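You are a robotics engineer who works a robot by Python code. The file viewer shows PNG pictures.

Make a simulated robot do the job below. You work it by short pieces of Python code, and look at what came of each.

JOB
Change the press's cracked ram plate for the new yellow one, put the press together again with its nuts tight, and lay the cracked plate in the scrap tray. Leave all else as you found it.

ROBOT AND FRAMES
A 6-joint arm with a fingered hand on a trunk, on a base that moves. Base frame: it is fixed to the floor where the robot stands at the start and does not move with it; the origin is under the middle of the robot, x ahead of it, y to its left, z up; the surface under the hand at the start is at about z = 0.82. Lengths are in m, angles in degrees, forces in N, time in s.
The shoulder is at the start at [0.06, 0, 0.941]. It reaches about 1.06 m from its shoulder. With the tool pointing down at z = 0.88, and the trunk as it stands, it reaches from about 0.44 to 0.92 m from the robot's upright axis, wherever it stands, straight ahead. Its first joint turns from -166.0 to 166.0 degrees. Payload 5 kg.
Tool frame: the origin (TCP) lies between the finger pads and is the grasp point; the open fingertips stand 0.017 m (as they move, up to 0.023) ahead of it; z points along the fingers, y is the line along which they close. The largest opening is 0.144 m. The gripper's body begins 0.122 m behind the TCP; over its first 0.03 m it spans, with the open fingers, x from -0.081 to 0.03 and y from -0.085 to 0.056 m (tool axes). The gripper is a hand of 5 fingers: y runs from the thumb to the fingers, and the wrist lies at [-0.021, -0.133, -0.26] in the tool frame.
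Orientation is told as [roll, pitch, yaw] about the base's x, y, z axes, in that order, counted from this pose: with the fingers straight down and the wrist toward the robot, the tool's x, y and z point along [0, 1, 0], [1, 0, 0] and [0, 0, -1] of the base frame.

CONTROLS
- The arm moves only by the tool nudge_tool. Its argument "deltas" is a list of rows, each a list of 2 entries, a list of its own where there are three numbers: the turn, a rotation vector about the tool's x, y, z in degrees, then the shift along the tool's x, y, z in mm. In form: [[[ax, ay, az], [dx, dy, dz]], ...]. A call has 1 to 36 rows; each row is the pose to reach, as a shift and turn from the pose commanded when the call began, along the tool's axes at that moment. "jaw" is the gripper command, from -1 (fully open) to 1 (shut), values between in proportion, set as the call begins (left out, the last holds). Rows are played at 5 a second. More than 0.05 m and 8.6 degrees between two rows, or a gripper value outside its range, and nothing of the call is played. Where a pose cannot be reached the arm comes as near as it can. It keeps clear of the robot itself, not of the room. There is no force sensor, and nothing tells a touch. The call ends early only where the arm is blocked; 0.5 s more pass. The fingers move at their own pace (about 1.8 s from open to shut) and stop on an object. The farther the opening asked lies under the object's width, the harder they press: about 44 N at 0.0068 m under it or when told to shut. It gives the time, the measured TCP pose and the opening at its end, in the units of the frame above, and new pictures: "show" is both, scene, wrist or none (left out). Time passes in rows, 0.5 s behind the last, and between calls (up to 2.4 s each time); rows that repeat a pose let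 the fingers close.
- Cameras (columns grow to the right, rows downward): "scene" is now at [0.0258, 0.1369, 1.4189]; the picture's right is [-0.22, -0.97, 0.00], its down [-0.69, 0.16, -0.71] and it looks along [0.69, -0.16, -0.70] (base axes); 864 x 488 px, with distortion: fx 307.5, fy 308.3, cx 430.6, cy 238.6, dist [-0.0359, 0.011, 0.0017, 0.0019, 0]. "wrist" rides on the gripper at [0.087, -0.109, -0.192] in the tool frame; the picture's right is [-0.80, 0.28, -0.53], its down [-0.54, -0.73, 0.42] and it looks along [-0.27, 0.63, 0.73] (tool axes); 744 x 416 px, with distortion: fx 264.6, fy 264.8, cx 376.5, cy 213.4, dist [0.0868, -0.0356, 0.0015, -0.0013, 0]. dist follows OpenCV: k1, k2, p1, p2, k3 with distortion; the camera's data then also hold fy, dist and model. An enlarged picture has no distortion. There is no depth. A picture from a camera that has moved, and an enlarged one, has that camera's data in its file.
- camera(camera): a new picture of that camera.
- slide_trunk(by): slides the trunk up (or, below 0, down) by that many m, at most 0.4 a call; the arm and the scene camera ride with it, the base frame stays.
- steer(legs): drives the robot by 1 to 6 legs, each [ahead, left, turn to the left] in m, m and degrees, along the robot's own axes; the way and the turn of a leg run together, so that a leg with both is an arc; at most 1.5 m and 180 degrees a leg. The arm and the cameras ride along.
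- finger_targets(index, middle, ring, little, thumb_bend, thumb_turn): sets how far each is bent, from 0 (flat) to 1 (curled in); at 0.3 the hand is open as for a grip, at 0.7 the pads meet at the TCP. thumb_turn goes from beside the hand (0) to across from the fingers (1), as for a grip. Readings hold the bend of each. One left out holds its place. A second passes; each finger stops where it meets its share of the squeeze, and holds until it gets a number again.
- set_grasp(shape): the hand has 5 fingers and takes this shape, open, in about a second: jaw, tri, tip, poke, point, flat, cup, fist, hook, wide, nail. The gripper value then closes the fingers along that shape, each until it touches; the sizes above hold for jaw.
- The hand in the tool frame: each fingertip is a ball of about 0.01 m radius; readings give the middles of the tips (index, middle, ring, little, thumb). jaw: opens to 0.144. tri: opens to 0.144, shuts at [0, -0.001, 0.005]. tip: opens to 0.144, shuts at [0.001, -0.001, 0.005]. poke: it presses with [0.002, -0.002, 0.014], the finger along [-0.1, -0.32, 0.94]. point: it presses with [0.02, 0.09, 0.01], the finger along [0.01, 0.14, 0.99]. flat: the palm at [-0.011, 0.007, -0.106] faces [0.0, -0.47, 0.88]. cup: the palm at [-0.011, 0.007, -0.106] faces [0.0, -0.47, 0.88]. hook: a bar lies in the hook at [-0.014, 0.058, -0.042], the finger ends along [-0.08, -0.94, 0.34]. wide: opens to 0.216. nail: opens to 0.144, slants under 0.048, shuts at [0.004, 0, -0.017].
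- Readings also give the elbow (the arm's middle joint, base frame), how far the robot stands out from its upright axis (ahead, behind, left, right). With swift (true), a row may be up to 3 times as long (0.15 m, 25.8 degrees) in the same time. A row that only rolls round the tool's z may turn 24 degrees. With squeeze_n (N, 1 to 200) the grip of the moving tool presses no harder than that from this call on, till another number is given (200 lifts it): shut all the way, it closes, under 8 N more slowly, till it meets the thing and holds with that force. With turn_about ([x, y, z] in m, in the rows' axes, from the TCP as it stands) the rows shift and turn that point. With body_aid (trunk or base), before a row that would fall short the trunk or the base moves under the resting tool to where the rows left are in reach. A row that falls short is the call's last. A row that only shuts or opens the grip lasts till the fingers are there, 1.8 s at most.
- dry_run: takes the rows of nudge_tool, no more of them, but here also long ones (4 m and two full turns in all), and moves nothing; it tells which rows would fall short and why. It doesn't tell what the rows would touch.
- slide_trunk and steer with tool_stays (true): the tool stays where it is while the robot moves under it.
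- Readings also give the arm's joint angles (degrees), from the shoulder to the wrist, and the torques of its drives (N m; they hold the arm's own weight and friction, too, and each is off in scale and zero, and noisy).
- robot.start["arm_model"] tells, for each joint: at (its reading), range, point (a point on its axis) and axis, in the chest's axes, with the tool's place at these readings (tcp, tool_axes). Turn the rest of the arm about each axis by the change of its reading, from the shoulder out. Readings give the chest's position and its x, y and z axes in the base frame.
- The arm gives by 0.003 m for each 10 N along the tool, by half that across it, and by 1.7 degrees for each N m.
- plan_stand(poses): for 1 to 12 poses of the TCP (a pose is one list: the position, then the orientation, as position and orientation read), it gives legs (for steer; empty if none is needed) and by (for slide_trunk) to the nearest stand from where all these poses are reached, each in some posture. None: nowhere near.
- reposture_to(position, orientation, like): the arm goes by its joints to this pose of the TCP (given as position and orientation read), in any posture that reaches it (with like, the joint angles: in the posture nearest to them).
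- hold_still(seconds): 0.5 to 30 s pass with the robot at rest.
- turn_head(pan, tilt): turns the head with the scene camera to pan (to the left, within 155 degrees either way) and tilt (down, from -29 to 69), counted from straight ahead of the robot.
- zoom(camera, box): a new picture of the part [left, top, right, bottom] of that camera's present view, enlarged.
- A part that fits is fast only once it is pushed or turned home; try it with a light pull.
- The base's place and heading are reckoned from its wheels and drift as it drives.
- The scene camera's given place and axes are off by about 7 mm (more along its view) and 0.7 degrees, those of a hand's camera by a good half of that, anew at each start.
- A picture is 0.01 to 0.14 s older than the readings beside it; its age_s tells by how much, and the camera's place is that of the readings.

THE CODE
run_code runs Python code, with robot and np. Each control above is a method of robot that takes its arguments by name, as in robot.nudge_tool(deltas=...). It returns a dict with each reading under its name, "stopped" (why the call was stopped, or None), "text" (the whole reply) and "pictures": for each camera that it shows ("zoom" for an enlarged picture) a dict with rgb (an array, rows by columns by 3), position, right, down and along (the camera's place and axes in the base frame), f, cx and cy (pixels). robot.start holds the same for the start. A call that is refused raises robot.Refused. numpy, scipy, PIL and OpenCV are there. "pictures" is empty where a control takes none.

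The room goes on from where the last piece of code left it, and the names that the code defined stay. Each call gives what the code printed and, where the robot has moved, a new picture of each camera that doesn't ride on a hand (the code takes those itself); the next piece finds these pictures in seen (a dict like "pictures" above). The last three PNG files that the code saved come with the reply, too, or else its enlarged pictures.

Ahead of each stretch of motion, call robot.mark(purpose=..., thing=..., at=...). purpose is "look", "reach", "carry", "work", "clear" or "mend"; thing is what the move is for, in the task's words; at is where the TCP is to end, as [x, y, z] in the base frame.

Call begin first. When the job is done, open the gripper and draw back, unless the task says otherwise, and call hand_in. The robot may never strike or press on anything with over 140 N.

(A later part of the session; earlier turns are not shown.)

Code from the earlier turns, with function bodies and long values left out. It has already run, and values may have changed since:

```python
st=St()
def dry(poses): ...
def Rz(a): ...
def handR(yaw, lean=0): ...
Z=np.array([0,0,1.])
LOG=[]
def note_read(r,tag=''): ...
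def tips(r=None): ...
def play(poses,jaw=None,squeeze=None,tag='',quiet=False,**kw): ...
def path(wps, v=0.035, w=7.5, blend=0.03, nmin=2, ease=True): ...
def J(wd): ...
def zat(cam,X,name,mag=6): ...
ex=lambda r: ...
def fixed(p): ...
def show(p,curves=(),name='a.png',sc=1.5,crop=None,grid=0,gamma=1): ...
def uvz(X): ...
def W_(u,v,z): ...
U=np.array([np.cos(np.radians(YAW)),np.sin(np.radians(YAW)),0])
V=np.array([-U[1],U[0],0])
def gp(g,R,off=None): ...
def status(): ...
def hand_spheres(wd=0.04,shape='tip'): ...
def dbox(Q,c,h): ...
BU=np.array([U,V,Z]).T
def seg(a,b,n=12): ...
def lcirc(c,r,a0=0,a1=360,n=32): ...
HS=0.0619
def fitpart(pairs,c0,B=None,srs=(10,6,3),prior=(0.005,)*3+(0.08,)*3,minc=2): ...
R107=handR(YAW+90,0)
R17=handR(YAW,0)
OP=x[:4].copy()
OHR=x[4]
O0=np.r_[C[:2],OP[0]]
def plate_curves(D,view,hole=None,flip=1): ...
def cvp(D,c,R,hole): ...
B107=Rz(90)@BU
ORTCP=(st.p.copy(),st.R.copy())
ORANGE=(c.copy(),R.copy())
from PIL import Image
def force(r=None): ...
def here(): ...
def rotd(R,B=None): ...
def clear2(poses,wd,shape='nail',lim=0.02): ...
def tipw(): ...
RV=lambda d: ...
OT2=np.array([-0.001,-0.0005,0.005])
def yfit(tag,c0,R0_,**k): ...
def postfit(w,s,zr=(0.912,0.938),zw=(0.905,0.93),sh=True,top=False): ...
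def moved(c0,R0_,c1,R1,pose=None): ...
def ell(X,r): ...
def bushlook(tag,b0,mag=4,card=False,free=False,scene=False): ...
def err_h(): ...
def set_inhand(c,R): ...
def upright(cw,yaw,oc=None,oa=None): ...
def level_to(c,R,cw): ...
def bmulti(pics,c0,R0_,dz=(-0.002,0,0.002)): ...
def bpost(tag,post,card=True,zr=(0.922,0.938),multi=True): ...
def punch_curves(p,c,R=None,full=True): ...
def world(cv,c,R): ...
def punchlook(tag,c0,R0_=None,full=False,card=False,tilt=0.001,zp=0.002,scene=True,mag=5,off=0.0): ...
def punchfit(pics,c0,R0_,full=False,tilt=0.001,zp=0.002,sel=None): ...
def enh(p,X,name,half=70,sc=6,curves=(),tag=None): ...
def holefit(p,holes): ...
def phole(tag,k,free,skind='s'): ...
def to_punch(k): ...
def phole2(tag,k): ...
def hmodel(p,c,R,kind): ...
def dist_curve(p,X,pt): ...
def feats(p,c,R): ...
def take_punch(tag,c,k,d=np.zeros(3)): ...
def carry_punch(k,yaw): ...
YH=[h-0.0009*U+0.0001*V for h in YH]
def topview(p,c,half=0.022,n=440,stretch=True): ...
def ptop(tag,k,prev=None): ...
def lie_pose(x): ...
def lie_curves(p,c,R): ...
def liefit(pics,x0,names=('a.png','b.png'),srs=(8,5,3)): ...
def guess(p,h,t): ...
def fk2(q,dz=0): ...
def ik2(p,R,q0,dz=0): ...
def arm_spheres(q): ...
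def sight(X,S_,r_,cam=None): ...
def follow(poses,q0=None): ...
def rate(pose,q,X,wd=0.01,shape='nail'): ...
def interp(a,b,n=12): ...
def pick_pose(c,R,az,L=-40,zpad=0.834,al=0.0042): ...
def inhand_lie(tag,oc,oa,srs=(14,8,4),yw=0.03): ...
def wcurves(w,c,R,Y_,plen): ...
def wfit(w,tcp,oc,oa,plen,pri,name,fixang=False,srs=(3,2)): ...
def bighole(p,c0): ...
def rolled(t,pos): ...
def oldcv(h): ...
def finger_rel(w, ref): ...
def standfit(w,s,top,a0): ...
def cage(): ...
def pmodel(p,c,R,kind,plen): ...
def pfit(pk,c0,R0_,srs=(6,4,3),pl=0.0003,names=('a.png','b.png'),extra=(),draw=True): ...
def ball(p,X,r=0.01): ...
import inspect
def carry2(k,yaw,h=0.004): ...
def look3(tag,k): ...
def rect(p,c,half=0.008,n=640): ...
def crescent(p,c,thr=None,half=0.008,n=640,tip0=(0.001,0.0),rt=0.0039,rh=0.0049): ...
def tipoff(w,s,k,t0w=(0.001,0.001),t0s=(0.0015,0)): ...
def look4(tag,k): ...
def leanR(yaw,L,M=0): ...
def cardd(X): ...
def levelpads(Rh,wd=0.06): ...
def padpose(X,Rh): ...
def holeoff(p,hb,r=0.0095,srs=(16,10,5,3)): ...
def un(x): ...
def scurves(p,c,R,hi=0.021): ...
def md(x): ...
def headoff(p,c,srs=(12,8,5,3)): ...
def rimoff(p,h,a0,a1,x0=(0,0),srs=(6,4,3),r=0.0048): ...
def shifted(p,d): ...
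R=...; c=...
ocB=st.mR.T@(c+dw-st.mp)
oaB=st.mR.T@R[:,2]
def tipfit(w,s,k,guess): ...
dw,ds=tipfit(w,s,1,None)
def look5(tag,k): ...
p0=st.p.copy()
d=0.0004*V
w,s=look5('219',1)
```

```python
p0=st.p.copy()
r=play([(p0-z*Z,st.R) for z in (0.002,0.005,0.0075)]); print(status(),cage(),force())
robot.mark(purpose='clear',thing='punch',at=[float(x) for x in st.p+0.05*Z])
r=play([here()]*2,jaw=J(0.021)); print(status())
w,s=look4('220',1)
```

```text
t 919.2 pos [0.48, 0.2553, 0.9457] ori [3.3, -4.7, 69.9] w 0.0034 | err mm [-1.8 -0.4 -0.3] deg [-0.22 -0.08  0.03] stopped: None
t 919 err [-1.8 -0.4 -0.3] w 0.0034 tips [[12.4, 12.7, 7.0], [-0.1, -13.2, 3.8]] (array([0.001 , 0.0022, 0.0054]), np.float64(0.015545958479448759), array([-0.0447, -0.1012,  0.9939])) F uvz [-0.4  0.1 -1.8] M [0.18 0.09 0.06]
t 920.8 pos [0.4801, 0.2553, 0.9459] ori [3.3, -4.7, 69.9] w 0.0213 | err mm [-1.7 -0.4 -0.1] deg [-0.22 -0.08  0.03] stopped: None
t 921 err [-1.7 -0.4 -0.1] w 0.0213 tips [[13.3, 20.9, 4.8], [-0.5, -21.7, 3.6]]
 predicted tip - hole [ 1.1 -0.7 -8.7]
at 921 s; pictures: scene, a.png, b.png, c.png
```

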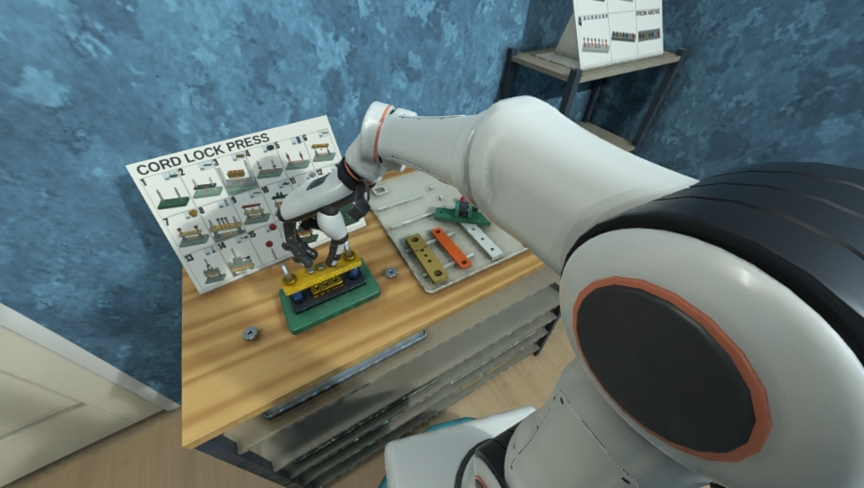

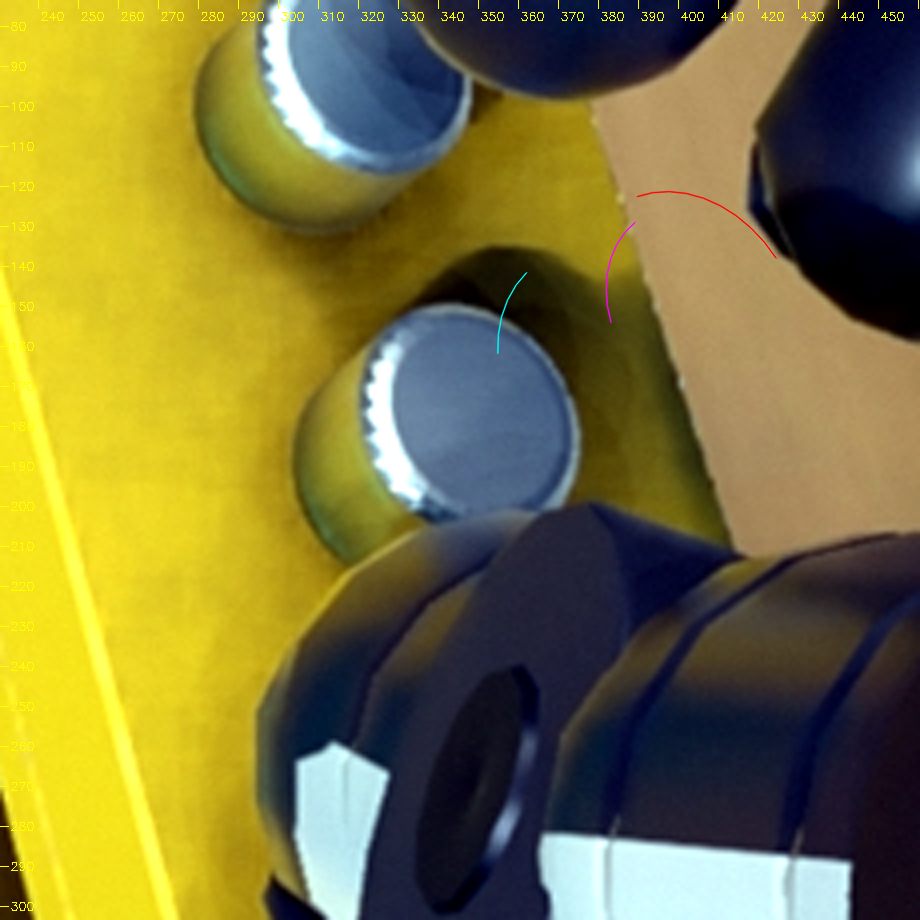

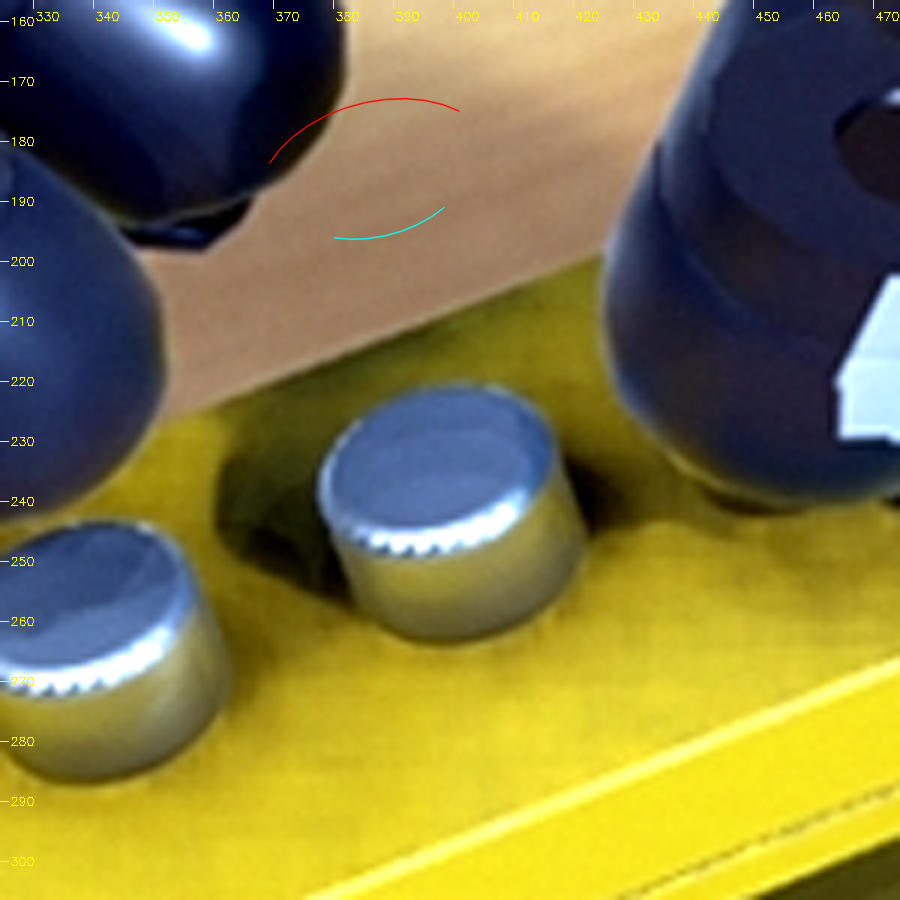

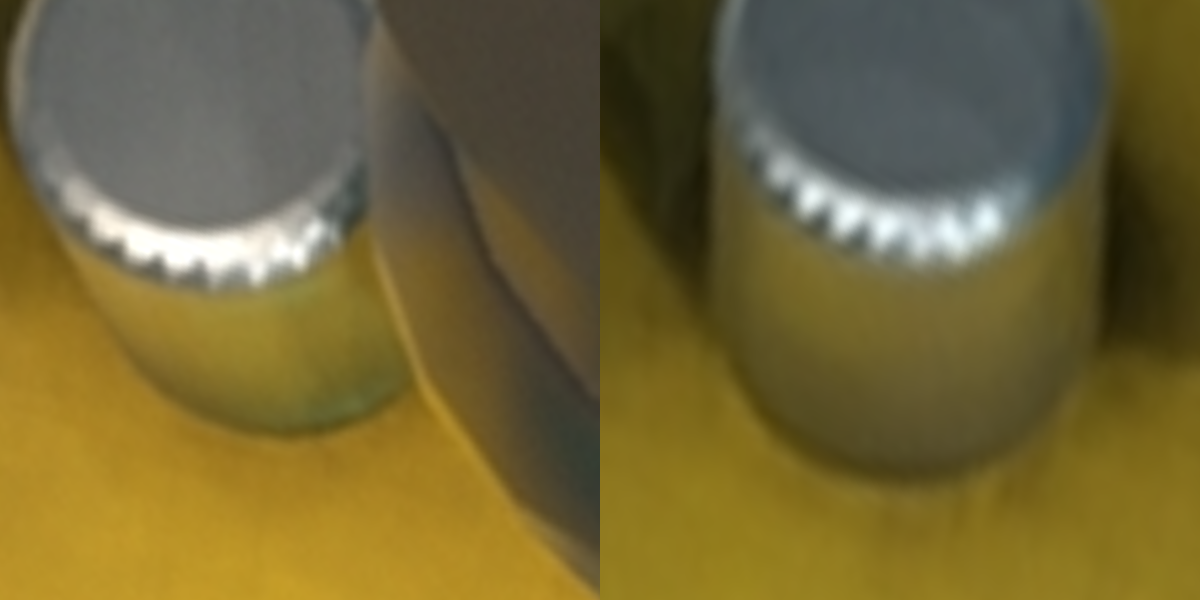

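```python
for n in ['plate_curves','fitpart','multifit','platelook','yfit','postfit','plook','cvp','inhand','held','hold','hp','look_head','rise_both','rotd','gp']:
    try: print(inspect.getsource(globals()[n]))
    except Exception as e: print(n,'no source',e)
print(ORTCP,uvz(ORTCP[0]),uvz(ORANGE),O0,uvz(O0),OP,OHR)
for L_ in LOG:
    r_=L_['r']
    if r_.get('shape')=='nail' and r_['clock']<620 and 0.02<r_['width']<0.05: print(r_['clock'],(uvz(L_['cp'])*1000).round(1),r_['orientation'],r_['width'],(np.array(r_['fingertips'])[[0,4]]*1000).round(1).tolist())
```

```text
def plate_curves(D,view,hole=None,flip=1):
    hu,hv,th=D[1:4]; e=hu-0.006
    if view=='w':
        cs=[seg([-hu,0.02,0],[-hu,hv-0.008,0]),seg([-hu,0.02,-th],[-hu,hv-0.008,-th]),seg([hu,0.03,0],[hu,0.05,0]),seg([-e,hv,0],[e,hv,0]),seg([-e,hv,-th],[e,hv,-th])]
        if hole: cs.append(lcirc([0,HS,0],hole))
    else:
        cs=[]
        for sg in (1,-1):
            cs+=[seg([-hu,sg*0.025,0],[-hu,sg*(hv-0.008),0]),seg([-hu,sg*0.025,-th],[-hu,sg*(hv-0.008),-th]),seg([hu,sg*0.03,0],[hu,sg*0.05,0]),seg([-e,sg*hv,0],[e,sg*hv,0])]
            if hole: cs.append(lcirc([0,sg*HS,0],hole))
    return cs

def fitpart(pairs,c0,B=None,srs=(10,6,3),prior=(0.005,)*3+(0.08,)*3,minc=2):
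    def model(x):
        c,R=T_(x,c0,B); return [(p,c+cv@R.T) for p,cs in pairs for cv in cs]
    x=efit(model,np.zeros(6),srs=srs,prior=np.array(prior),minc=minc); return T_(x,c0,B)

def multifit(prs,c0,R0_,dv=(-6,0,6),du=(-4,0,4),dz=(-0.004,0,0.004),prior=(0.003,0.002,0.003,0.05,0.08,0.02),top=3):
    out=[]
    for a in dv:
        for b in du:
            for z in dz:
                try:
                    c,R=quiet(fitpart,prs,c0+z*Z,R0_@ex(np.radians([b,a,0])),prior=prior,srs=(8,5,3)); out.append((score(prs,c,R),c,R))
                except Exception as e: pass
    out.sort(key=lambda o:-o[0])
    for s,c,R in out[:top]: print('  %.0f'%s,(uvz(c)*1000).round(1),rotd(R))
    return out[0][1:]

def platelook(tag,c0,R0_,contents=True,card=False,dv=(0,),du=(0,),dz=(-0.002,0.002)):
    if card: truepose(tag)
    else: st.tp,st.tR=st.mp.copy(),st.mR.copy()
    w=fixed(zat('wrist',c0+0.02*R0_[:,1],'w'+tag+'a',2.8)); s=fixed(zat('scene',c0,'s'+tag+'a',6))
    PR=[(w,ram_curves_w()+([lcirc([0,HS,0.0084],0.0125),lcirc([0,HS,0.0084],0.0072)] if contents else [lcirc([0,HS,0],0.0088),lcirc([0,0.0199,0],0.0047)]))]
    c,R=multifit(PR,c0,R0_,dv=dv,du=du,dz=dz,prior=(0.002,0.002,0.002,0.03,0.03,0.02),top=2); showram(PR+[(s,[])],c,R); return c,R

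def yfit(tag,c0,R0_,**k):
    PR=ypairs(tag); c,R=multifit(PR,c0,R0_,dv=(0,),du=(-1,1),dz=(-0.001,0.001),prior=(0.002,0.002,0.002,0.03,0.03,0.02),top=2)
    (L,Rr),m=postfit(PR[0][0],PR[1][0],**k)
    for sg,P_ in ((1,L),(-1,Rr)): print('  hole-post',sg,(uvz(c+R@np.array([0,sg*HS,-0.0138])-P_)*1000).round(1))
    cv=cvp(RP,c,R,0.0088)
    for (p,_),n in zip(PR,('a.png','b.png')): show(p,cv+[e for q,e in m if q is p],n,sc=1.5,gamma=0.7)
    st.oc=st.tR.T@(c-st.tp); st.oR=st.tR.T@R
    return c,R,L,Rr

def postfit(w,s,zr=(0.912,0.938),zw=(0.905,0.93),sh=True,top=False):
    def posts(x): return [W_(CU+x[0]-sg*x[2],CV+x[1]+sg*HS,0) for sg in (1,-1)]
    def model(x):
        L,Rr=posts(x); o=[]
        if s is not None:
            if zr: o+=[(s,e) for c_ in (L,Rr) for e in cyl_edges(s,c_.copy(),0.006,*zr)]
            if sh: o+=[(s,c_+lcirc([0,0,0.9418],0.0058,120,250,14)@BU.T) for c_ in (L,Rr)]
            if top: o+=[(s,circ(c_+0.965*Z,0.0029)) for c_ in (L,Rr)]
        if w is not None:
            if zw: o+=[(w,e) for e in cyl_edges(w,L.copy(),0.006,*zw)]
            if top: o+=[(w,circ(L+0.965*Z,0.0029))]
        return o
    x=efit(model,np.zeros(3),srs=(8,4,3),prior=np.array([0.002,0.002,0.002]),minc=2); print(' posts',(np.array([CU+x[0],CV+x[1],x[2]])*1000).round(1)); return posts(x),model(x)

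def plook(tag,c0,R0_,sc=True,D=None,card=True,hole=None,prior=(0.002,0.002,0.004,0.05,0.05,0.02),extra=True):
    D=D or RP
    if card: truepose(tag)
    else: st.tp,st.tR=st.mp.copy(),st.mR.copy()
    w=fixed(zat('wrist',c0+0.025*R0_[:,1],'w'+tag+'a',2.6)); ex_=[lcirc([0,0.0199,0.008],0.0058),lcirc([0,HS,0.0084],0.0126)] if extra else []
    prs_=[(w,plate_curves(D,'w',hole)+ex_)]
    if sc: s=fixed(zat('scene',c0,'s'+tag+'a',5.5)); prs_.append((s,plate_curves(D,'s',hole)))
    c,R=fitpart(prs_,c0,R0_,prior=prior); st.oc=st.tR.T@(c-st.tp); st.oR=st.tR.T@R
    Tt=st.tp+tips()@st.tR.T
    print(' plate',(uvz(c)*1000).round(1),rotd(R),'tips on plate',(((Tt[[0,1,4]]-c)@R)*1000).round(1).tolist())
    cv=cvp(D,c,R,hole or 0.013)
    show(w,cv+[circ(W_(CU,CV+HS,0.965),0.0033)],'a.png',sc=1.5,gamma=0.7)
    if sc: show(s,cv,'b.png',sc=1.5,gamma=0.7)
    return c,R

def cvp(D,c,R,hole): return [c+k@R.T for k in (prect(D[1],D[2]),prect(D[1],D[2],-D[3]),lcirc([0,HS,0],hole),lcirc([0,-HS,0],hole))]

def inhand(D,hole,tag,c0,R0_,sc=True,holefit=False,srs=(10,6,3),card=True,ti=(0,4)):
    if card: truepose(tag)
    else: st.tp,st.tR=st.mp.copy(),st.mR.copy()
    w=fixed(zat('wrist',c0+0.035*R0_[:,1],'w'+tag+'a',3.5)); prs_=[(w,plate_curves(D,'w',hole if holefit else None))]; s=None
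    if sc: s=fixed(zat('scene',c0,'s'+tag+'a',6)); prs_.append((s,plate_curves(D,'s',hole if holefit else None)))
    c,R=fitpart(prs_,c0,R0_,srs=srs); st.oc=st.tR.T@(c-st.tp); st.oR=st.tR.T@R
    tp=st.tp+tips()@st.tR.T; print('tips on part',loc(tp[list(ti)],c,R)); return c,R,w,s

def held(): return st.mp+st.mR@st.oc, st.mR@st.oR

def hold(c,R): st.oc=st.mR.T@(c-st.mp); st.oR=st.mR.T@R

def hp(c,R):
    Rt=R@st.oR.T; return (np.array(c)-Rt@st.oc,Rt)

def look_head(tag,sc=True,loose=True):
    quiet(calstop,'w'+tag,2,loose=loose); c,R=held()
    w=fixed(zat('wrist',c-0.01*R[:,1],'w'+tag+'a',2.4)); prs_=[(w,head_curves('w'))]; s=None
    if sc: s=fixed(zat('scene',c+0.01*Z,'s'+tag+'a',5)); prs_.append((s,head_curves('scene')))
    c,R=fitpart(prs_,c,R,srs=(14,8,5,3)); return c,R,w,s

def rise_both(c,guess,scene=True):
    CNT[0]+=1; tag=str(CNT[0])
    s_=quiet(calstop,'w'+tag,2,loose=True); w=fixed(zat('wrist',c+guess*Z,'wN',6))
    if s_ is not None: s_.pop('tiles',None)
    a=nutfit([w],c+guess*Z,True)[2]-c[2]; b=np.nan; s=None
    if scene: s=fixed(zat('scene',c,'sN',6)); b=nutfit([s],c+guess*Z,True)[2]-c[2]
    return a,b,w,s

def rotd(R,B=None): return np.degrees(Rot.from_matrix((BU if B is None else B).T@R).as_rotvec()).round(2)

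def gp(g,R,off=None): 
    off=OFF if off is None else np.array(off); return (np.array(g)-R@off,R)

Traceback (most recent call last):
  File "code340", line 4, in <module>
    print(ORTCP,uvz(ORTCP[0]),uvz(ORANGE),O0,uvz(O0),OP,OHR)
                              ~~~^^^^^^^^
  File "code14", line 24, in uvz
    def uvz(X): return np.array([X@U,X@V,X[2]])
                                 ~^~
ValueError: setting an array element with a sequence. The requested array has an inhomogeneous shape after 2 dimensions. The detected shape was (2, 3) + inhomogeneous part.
at 921 s; pictures: none, as the robot has not moved
```

```python
print(uvz(ORTCP[0]),rotd(ORTCP[1]@R107.T@BU),uvz(ORANGE[0]),rotd(ORANGE[1],B107),O0,OP,OHR)
for L_ in LOG:
    r_=L_['r']
    if r_.get('shape')=='nail' and r_['clock']<520 and 0.02<r_['width']<0.05: print(r_['clock'],(uvz(L_['cp'])*1000).round(1),r_['orientation'],r_['width'],(np.array(r_['fingertips'])[[0,4]]*1000).round(1).tolist())
s=fixed(zat('scene',ORANGE[0],'s221a',6))
def topcurves(D,hole):
    hu,hv=D[1:3]; e=hu-0.006
    return [seg([sg*hu,-hv+0.008,0],[sg*hu,hv-0.008,0],40) for sg in (1,-1)]+[seg([-e,sg*hv,0],[e,sg*hv,0]) for sg in (1,-1)]+[lcirc([0,sg*HS,0],hole) for sg in (1,-1)]
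cO,RO=fitpart([(s,topcurves(OP,OHR))],ORANGE[0],ORANGE[1],prior=(0.004,0.004,0.0002,0.002,0.002,0.05)); print(uvz(cO),rotd(RO,B107))
show(s,cvp(OP,cO,RO,OHR),'a.png',sc=1.4)
```

```text
[ 0.5209 -0.1969  0.8227] [-0.42  0.4   0.18] [ 0.5178 -0.1983  0.8381] [ 0.91 -0.16  0.01] [0.4807 0.2631 0.9312] [0.9312 0.015  0.0756 0.007 ] 0.006778435340642579
421.5 [538.6 112.  953.5] [0.1, 0.1, 17.2] 0.042 [[4.1, 31.6, -16.5], [1.4, -33.3, -18.3]]
423.1 [538.3 109.  915. ] [0.1, 0.1, 17.2] 0.0421 [[4.1, 31.6, -16.5], [1.4, -33.3, -18.3]]
424.8 [538.3 109.  915. ] [0.1, 0.1, 17.2] 0.0229 [[3.4, 19.6, -17.2], [4.5, -20.7, -18.5]]
437.1 [ 520.9 -196.9  862.7] [0.6, 0.2, 107.3] 0.0409 [[3.3, 30.4, -16.1], [2.7, -31.7, -18.4]]
441.1 [537.8 112.  981.7] [0.0, 0.1, 17.2] 0.041 [[3.3, 30.4, -16.1], [2.7, -31.7, -18.4]]
482.2 [538.4 101.6 888.8] [-25.3, 0.0, 16.7] 0.0455 [[2.3, 34.0, -16.2], [1.8, -35.1, -17.8]]
483.6 [538.4 101.6 888.8] [-25.3, 0.0, 16.7] 0.0342 [[3.3, 26.3, -15.9], [3.1, -28.2, -18.1]]
484.5 [538.4 101.6 888.8] [-25.1, -0.1, 16.5] 0.0308 [[2.6, 23.2, -16.1], [3.1, -26.5, -18.9]]
488.9 [538.4 101.6 893.3] [-24.0, 0.1, 16.9] 0.0308 [[2.6, 23.2, -16.1], [3.1, -26.5, -18.9]]
502.6 [538.4 102.2 895.9] [-21.8, 0.3, 16.5] 0.0307 [[3.0, 24.0, -17.9], [3.1, -26.5, -18.9]]
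509.6 [538.4 102.2 895.9] [-21.8, 0.0, 16.6] 0.0308 [[2.8, 24.3, -16.2], [2.5, -25.8, -17.5]]
511.3 [538.4 102.2 895.9] [-22.7, -0.1, 16.8] 0.0293 [[2.6, 24.0, -16.1], [2.5, -25.8, -17.5]]
512.7 [538.4 102.4 909.7] [-22.0, 0.3, 17.0] 0.0291 [[2.6, 24.0, -16.1], [3.9, -26.1, -17.8]]
518.2 [538.6  52.  923.1] [14.6, 0.2, 16.9] 0.0329 [[2.9, 28.0, -15.2], [3.0, -28.5, -18.5]]
519.6 [538.6  50.5 910.8] [14.9, 0.1, 16.9] 0.0329 [[2.9, 28.0, -15.2], [3.0, -28.5, -18.5]]
fit: n 174 med|res| 0.21
[ 0.5187 -0.1989  0.8381] [-0.29 -1.65  0.15]
at 921 s; pictures: s221a.png, a.png
```

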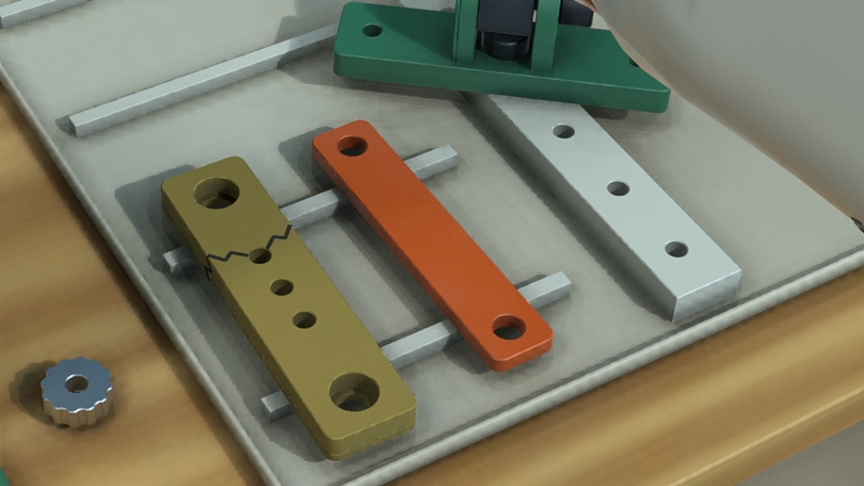

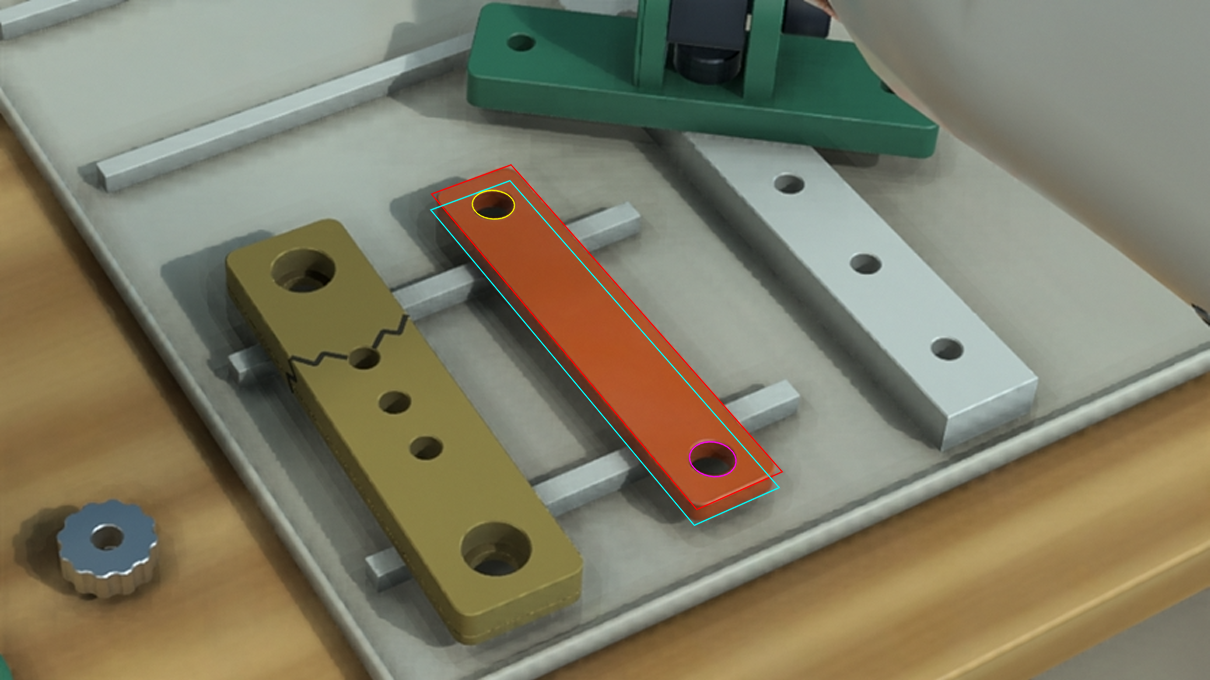

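```python
RO=B107@ex(np.radians([0,0,0.15])); RhO=Rz(0.15)@R107
gO=cO.copy(); gO[2]=0.8402; poseO=gp(gO,RhO,np.array([0.0038,-0.0006,-0.0175])); poseO=(poseO[0]+0.0015*U,RhO); print(uvz(poseO[0]))
hovO=(poseO[0]+0.058*Z,RhO)
ps=path([(st.p+0.045*Z,st.R),(W_(0.52,0.02,1.01),handR(82)),(W_(0.522,-0.16,0.95),handR(103)),hovO],v=0.035,w=8,blend=0.025)
print(len(ps),clear2(ps,0.021,'tri',0.03)); print(dry(ps+[poseO]))
robot.mark(purpose='reach',thing='orange plate',at=[float(x) for x in poseO[0]])
r=play(ps); r=robot.set_grasp(shape='nail'); note_read(r); st.tp,st.tR=st.mp.copy(),st.mR.copy(); print(status())
w=fixed(zat('wrist',cO+0.01*RO[:,1],'w222a',2.6))
cw,Rw=fitpart([(w,plate_curves(OP,'w',OHR))],cO,RO,prior=(0.004,0.004,0.0002,0.002,0.002,0.05)); print(uvz(cw),rotd(Rw,B107)); show(w,cvp(OP,cw,Rw,OHR),'a.png',sc=1.4)
```

```text
[ 0.524  -0.1982  0.8227]
14 {'stack': (23, 0), 'studL': (27, 0), 'studR': (17, 0), 'postR': (26, 0), 'punch': (16, 0)}
every row is in reach
fingertips at the last pose, as now bent (base frame): [[0.538, -0.021, 0.818], [0.562, -0.014, 0.817], [0.594, -0.036, 0.902], [0.609, -0.033, 0.911], [0.563, -0.058, 0.819]]
t 924.2 pos [0.5573, -0.0396, 0.8821] ori [0.1, 0.3, 107.0] w 0.0214 | err mm [-1.8 -3.2  1.4] deg [-0.32  0.01 -0.15] stopped: None
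t 925 err [-1.9 -3.1  1.6] w 0.1340 tips [[2.1, 75.6, 6.4], [0.0, -80.5, 3.6]]
fit: n 98 med|res| 0.21
[ 0.5173 -0.1971  0.8382] [ 0.01  0.01 -0.03]
at 926 s; pictures: scene, w222a.png, a.png
```

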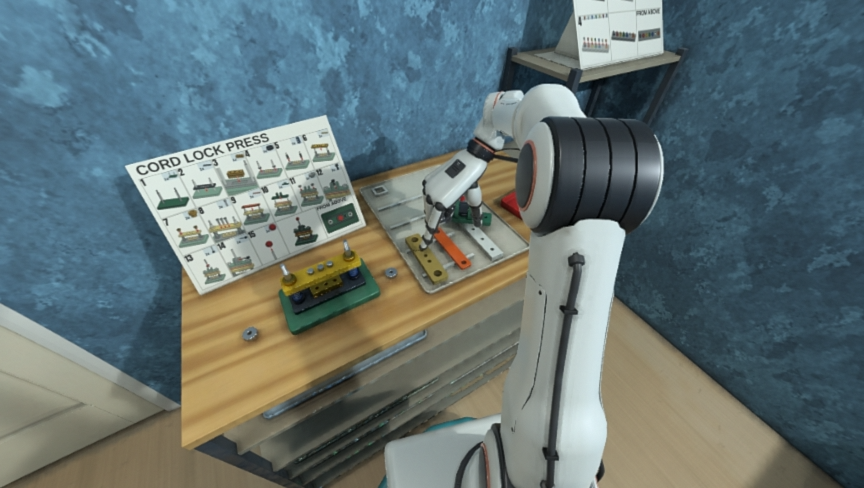

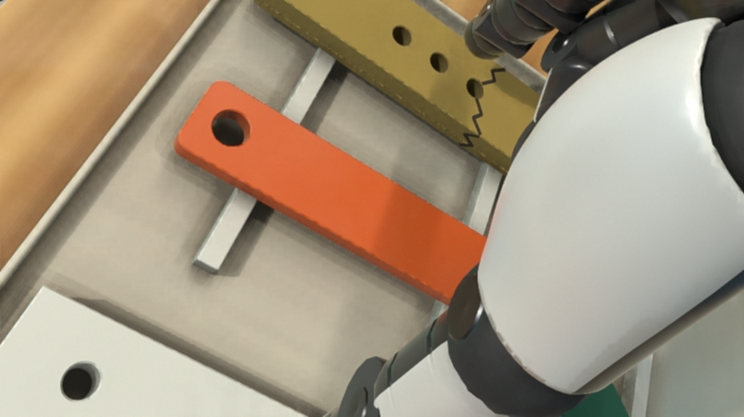

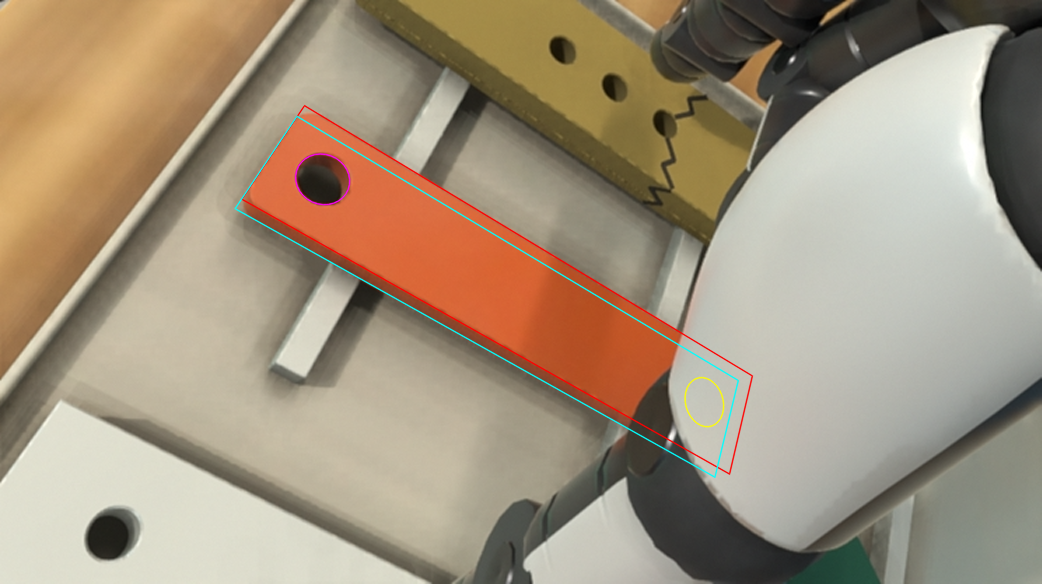

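```python
tg=(poseO[0]+0.0026*V-0.0003*U,RhO); a_=here(); ps=[interp(a_,tg,101)[int(t*100)] for t in (0.0,0.02,0.06,0.14,0.26,0.42,0.6,0.76,0.88,0.96,1)]
ps=[(p+0.0026*V*(1-t)*min(1,3*t),R) for (p,R),t in zip(ps,(0.0,0.02,0.06,0.14,0.26,0.42,0.6,0.76,0.88,0.96,1))]
r=play(ps,jaw=J(0.042),squeeze=10); st.tp,st.tR=st.mp.copy(),st.mR.copy(); print(status(),tipw(),force())
w=fixed(zat('wrist',cO+0.02*RO[:,1],'w223a',2.8))
cw,Rw=fitpart([(w,plate_curves(OP,'w',OHR))],cw,RO,prior=(0.004,0.004,0.002,0.002,0.002,0.05)); print(uvz(cw),rotd(Rw,B107)); show(w,cvp(OP,cw,Rw,OHR),'a.png',sc=1.4)
print('tips on plate',(((st.tp+tips()[[0,4]]@st.tR.T-cw)@Rw)*1000).round(1).tolist())
s=fixed(zat('scene',cO,'s223a',6))
```

```text
t 932.0 pos [0.556, -0.0342, 0.8305] ori [-0.1, -1.2, 106.8] w 0.0425 | err mm [-2.1 -0.2  7.8] deg [ 1.18  0.25 -0.35] stopped: None
t 932 err [-2.1 -0.2  7.8] w 0.0425 tips [[3.2, 31.1, -17.1], [3.2, -31.2, -17.8]] [[518.6, -164.5, 848.2], [518.4, -226.8, 847.6]] F uvz [-4.1  2.5 22.6] M [ 0.57 -0.34  0.07]
fit: n 98 med|res| 0.24
[ 0.5174 -0.1985  0.8389] [-0.01  0.01 -0.14]
tips on plate [[34.0, -1.1, 9.3], [-28.3, -1.1, 8.7]]
at 932 s; pictures: scene, w223a.png, a.png, s223a.png
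```

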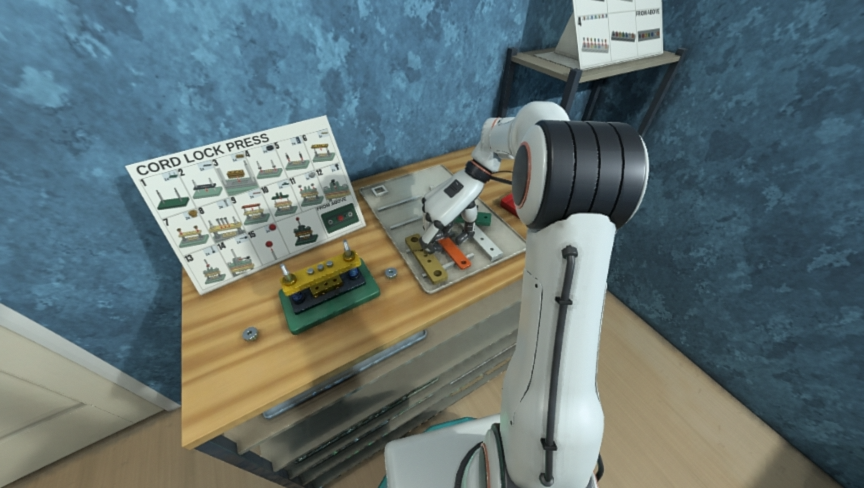

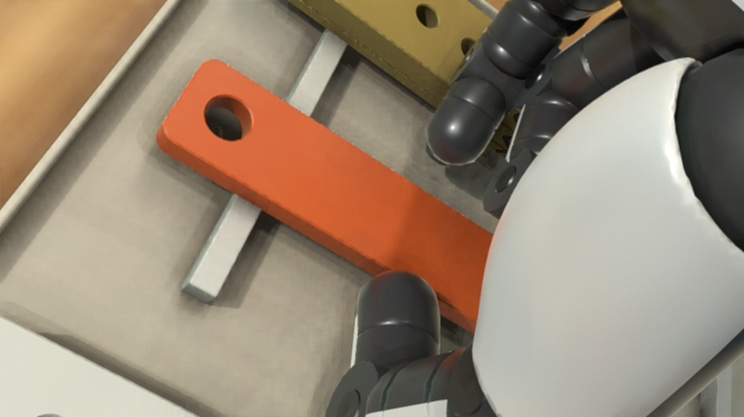

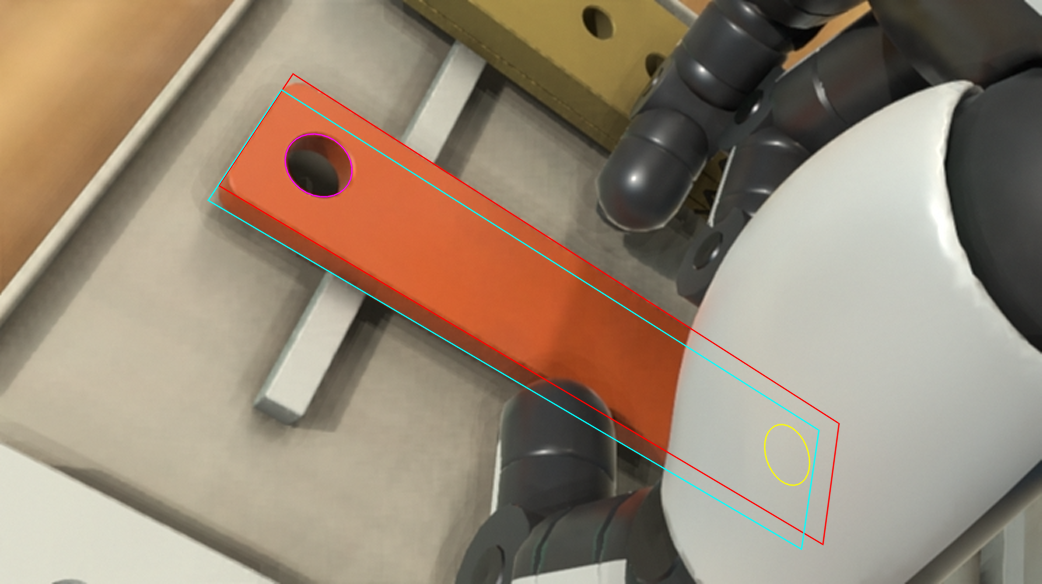

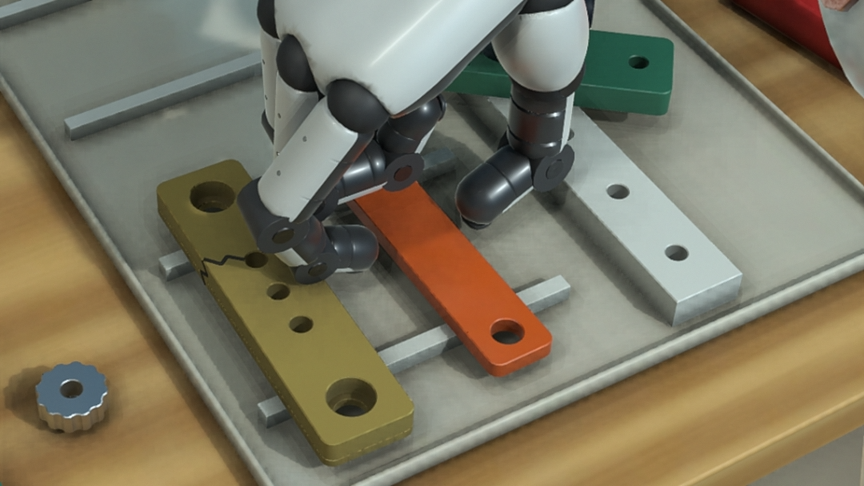

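```python
robot.mark(purpose='mend',thing='orange plate: grip that clears the cracked plate',at=[float(x) for x in poseO[0]+0.02*Z])
RhO=Rz(0.0)@Rz(90)@RV(-1.5)@R17
print(rotd(RhO@R107.T@BU),OT2)
gO=cO.copy(); gO[2]=0.8378; poseO=gp(gO,RhO,OT2); poseO=(poseO[0]+0.0012*U+0.0004*V,RhO); print(uvz(poseO[0]))
hovO=(poseO[0]+0.04*Z,RhO)
r=play(path([(st.p+0.025*Z,st.R),hovO],v=0.02,w=5,blend=0.01)); print(force())
r=robot.set_grasp(shape='tri'); note_read(r); st.tp,st.tR=st.mp.copy(),st.mR.copy(); print(status())
S_,r_=hand_spheres(0.042,'tri'); X=poseO[0]+S_@RhO.T; Q=np.c_[X@U,X@V,X[:,2]]
print('cracked',(dbox(Q,[0.518,-0.126,0.838],[0.078,0.02,0.007])-r_).min(),'bar',(dbox(Q,[0.53,-0.287,0.831],[0.09,0.016,0.008])-r_).min())
s=fixed(zat('scene',cO,'s224a',6)); show(s,cvp(OP,cO,RO,OHR),'a.png',sc=1.4)
```

```text
[ 1.5 -0.  -0. ] [-0.001  -0.0005  0.005 ]
[ 0.5189 -0.1981  0.8428]
t 933.6 pos [0.5516, -0.0399, 0.8832] ori [-0.2, -1.4, 106.9] w 0.0415 | err mm [-2.6 -2.2  0.4] deg [-0.04 -0.22 -0.11] stopped: None
F uvz [-0.9  1.3 -2.9] M [ 0.1  -0.23 -0.11]
t 934 err [-2.7 -1.9  0.6] w 0.1335 tips [[11.0, 79.2, 6.4], [0.9, -78.8, 3.5]]
cracked 0.005172006308875867 bar 0.02075810154404726
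at 935 s; pictures: scene, s224a.png, a.png
```

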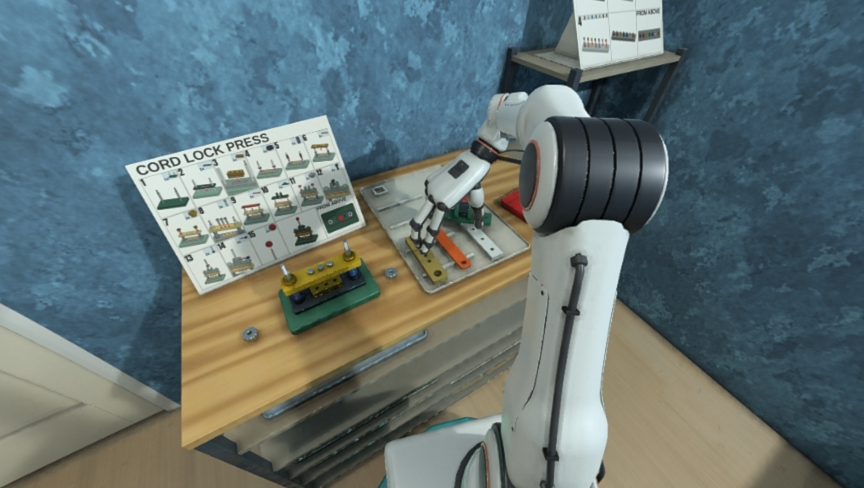

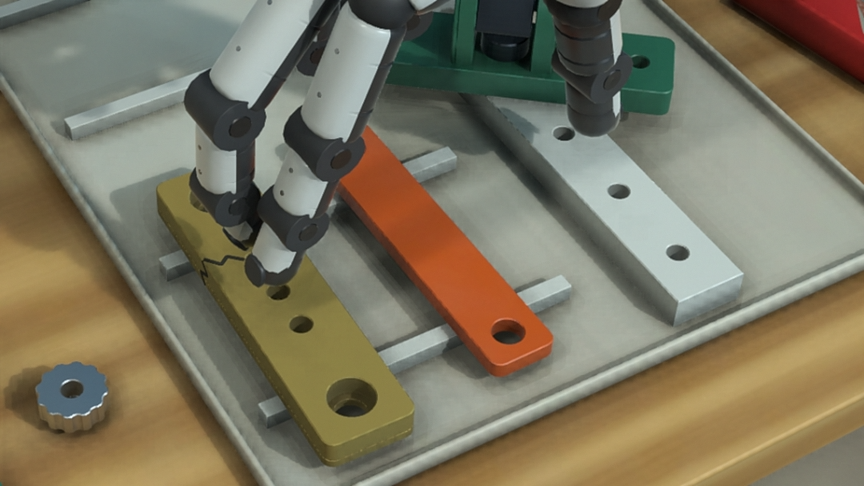

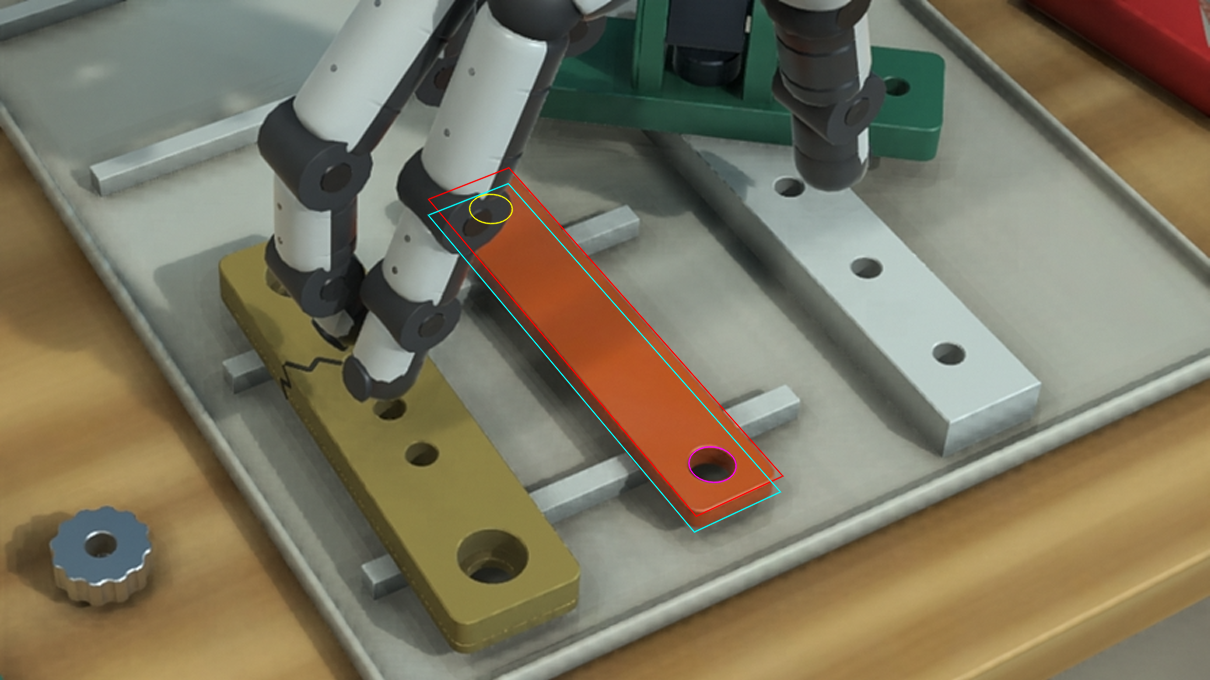

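```python
robot.mark(purpose='reach',thing='orange plate',at=[float(x) for x in poseO[0]])
tg=(poseO[0]+0.0003*Z,RhO); a_=here(); ps=[interp(a_,tg,101)[int(t*100)] for t in (0.0,0.01,0.03,0.07,0.13,0.23,0.38,0.58,0.78,0.92,1)]
r=play(ps,jaw=J(0.040),squeeze=15); st.tp,st.tR=st.mp.copy(),st.mR.copy(); print(status(),tipw(),force())
w=fixed(zat('wrist',cO+0.02*RO[:,1],'w225a',2.8))
cw,Rw=fitpart([(w,plate_curves(OP,'w',OHR))],cw,RO,prior=(0.004,0.004,0.002,0.002,0.002,0.05)); print(uvz(cw),rotd(Rw,B107)); show(w,cvp(OP,cw,Rw,OHR),'a.png',sc=1.4)
print('tips on plate',(((st.tp+tips()[[0,1,4]]@st.tR.T-cw)@Rw)*1000).round(1).tolist())
s=fixed(zat('scene',cO,'s225a',6))
```

```text
t 939.5 pos [0.5526, -0.0394, 0.8461] ori [-0.2, -1.8, 106.9] w 0.0387 | err mm [-1.6 -1.7  3. ] deg [ 0.35 -0.1  -0.11] stopped: None
t 940 err [-1.6 -1.7  3. ] w 0.0387 tips [[12.5, 30.4, 5.8], [-0.1, -31.5, 3.9]] [[504.5, -168.7, 841.2], [517.0, -230.6, 841.2]] F uvz [-1.9  0.8  5.2] M [ 0.07 -0.14  0.06]
fit: n 98 med|res| 0.25
[ 0.5179 -0.1989  0.8372] [-0.02  0.02 -0.17]
tips on plate [[30.2, 13.5, 4.1], [29.7, -11.3, 5.3], [-31.7, 0.8, 4.0]]
at 940 s; pictures: scene, w225a.png, a.png, s225a.png
```

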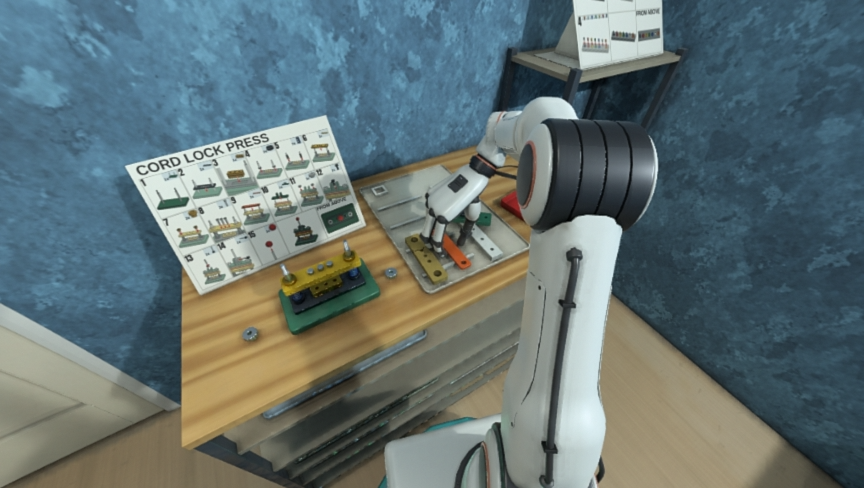

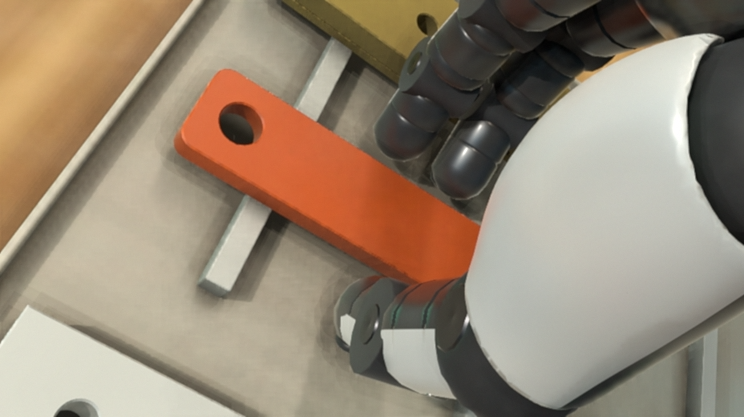

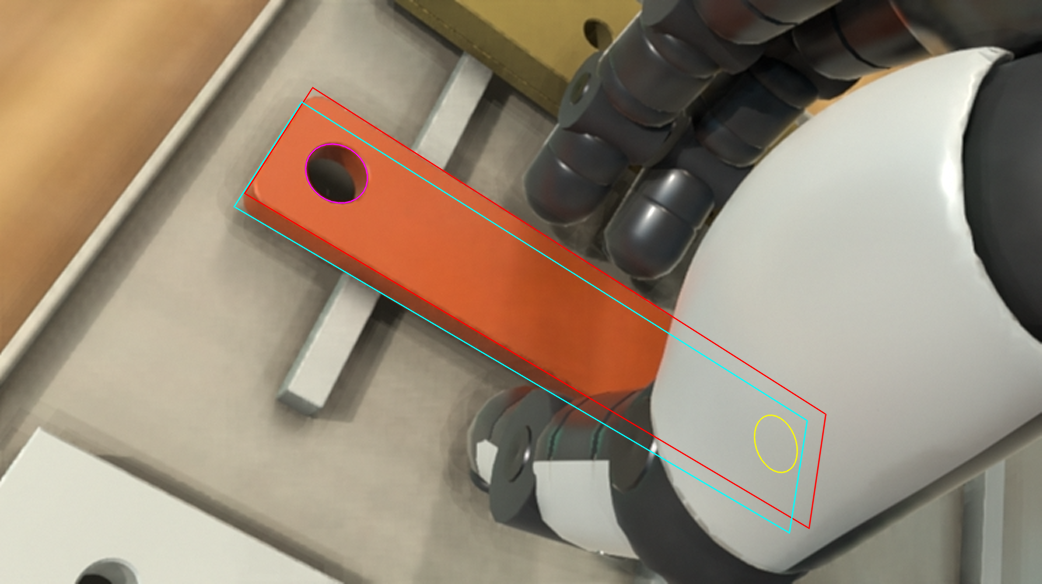

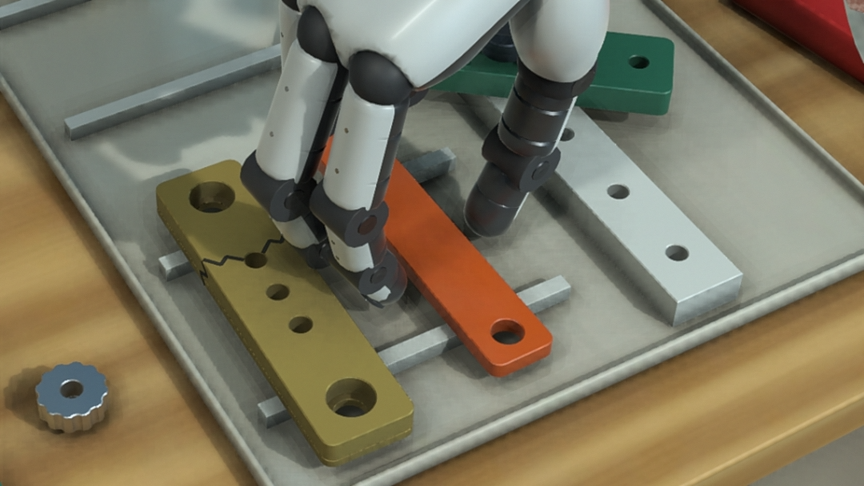

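```python
r=play([here()]*2,jaw=J(0.031)); st.tp,st.tR=st.mp.copy(),st.mR.copy(); print(status(),tipw(),force())
w=fixed(zat('wrist',cO+0.02*RO[:,1],'w226a',2.8))
cw,Rw=fitpart([(w,plate_curves(OP,'w',OHR))],cw,RO,prior=(0.004,0.004,0.002,0.002,0.002,0.05)); print(uvz(cw),rotd(Rw,B107))
print('tips on plate',(((st.tp+tips()[[0,1,4]]@st.tR.T-cw)@Rw)*1000).round(1).tolist())
s=fixed(zat('scene',cO,'s226a',6)); enh(s,cO+0.02*V,'a.png',half=110,sc=4)
```

```text
t 940.8 pos [0.5528, -0.0397, 0.8454] ori [-0.2, -1.4, 106.9] w 0.032 | err mm [-1.4 -2.   2.3] deg [-0.04 -0.22 -0.11] stopped: None
t 941 err [-1.4 -2.   2.3] w 0.0320 tips [[12.4, 24.6, 5.0], [1.6, -21.4, 2.1]] [[504.7, -174.9, 841.0], [515.4, -220.9, 842.8]] F uvz [-1.2  0.2 -0.2] M [ 0.27 -0.12  0.06]
fit: n 98 med|res| 0.24
[ 0.5177 -0.1972  0.8386] [-0.01  0.01 -0.37]
tips on plate [[22.2, 13.1, 2.4], [21.5, -12.0, 3.3], [-23.8, 2.1, 4.2]]
at 941 s; pictures: scene, w226a.png, s226a.png, a.png
```

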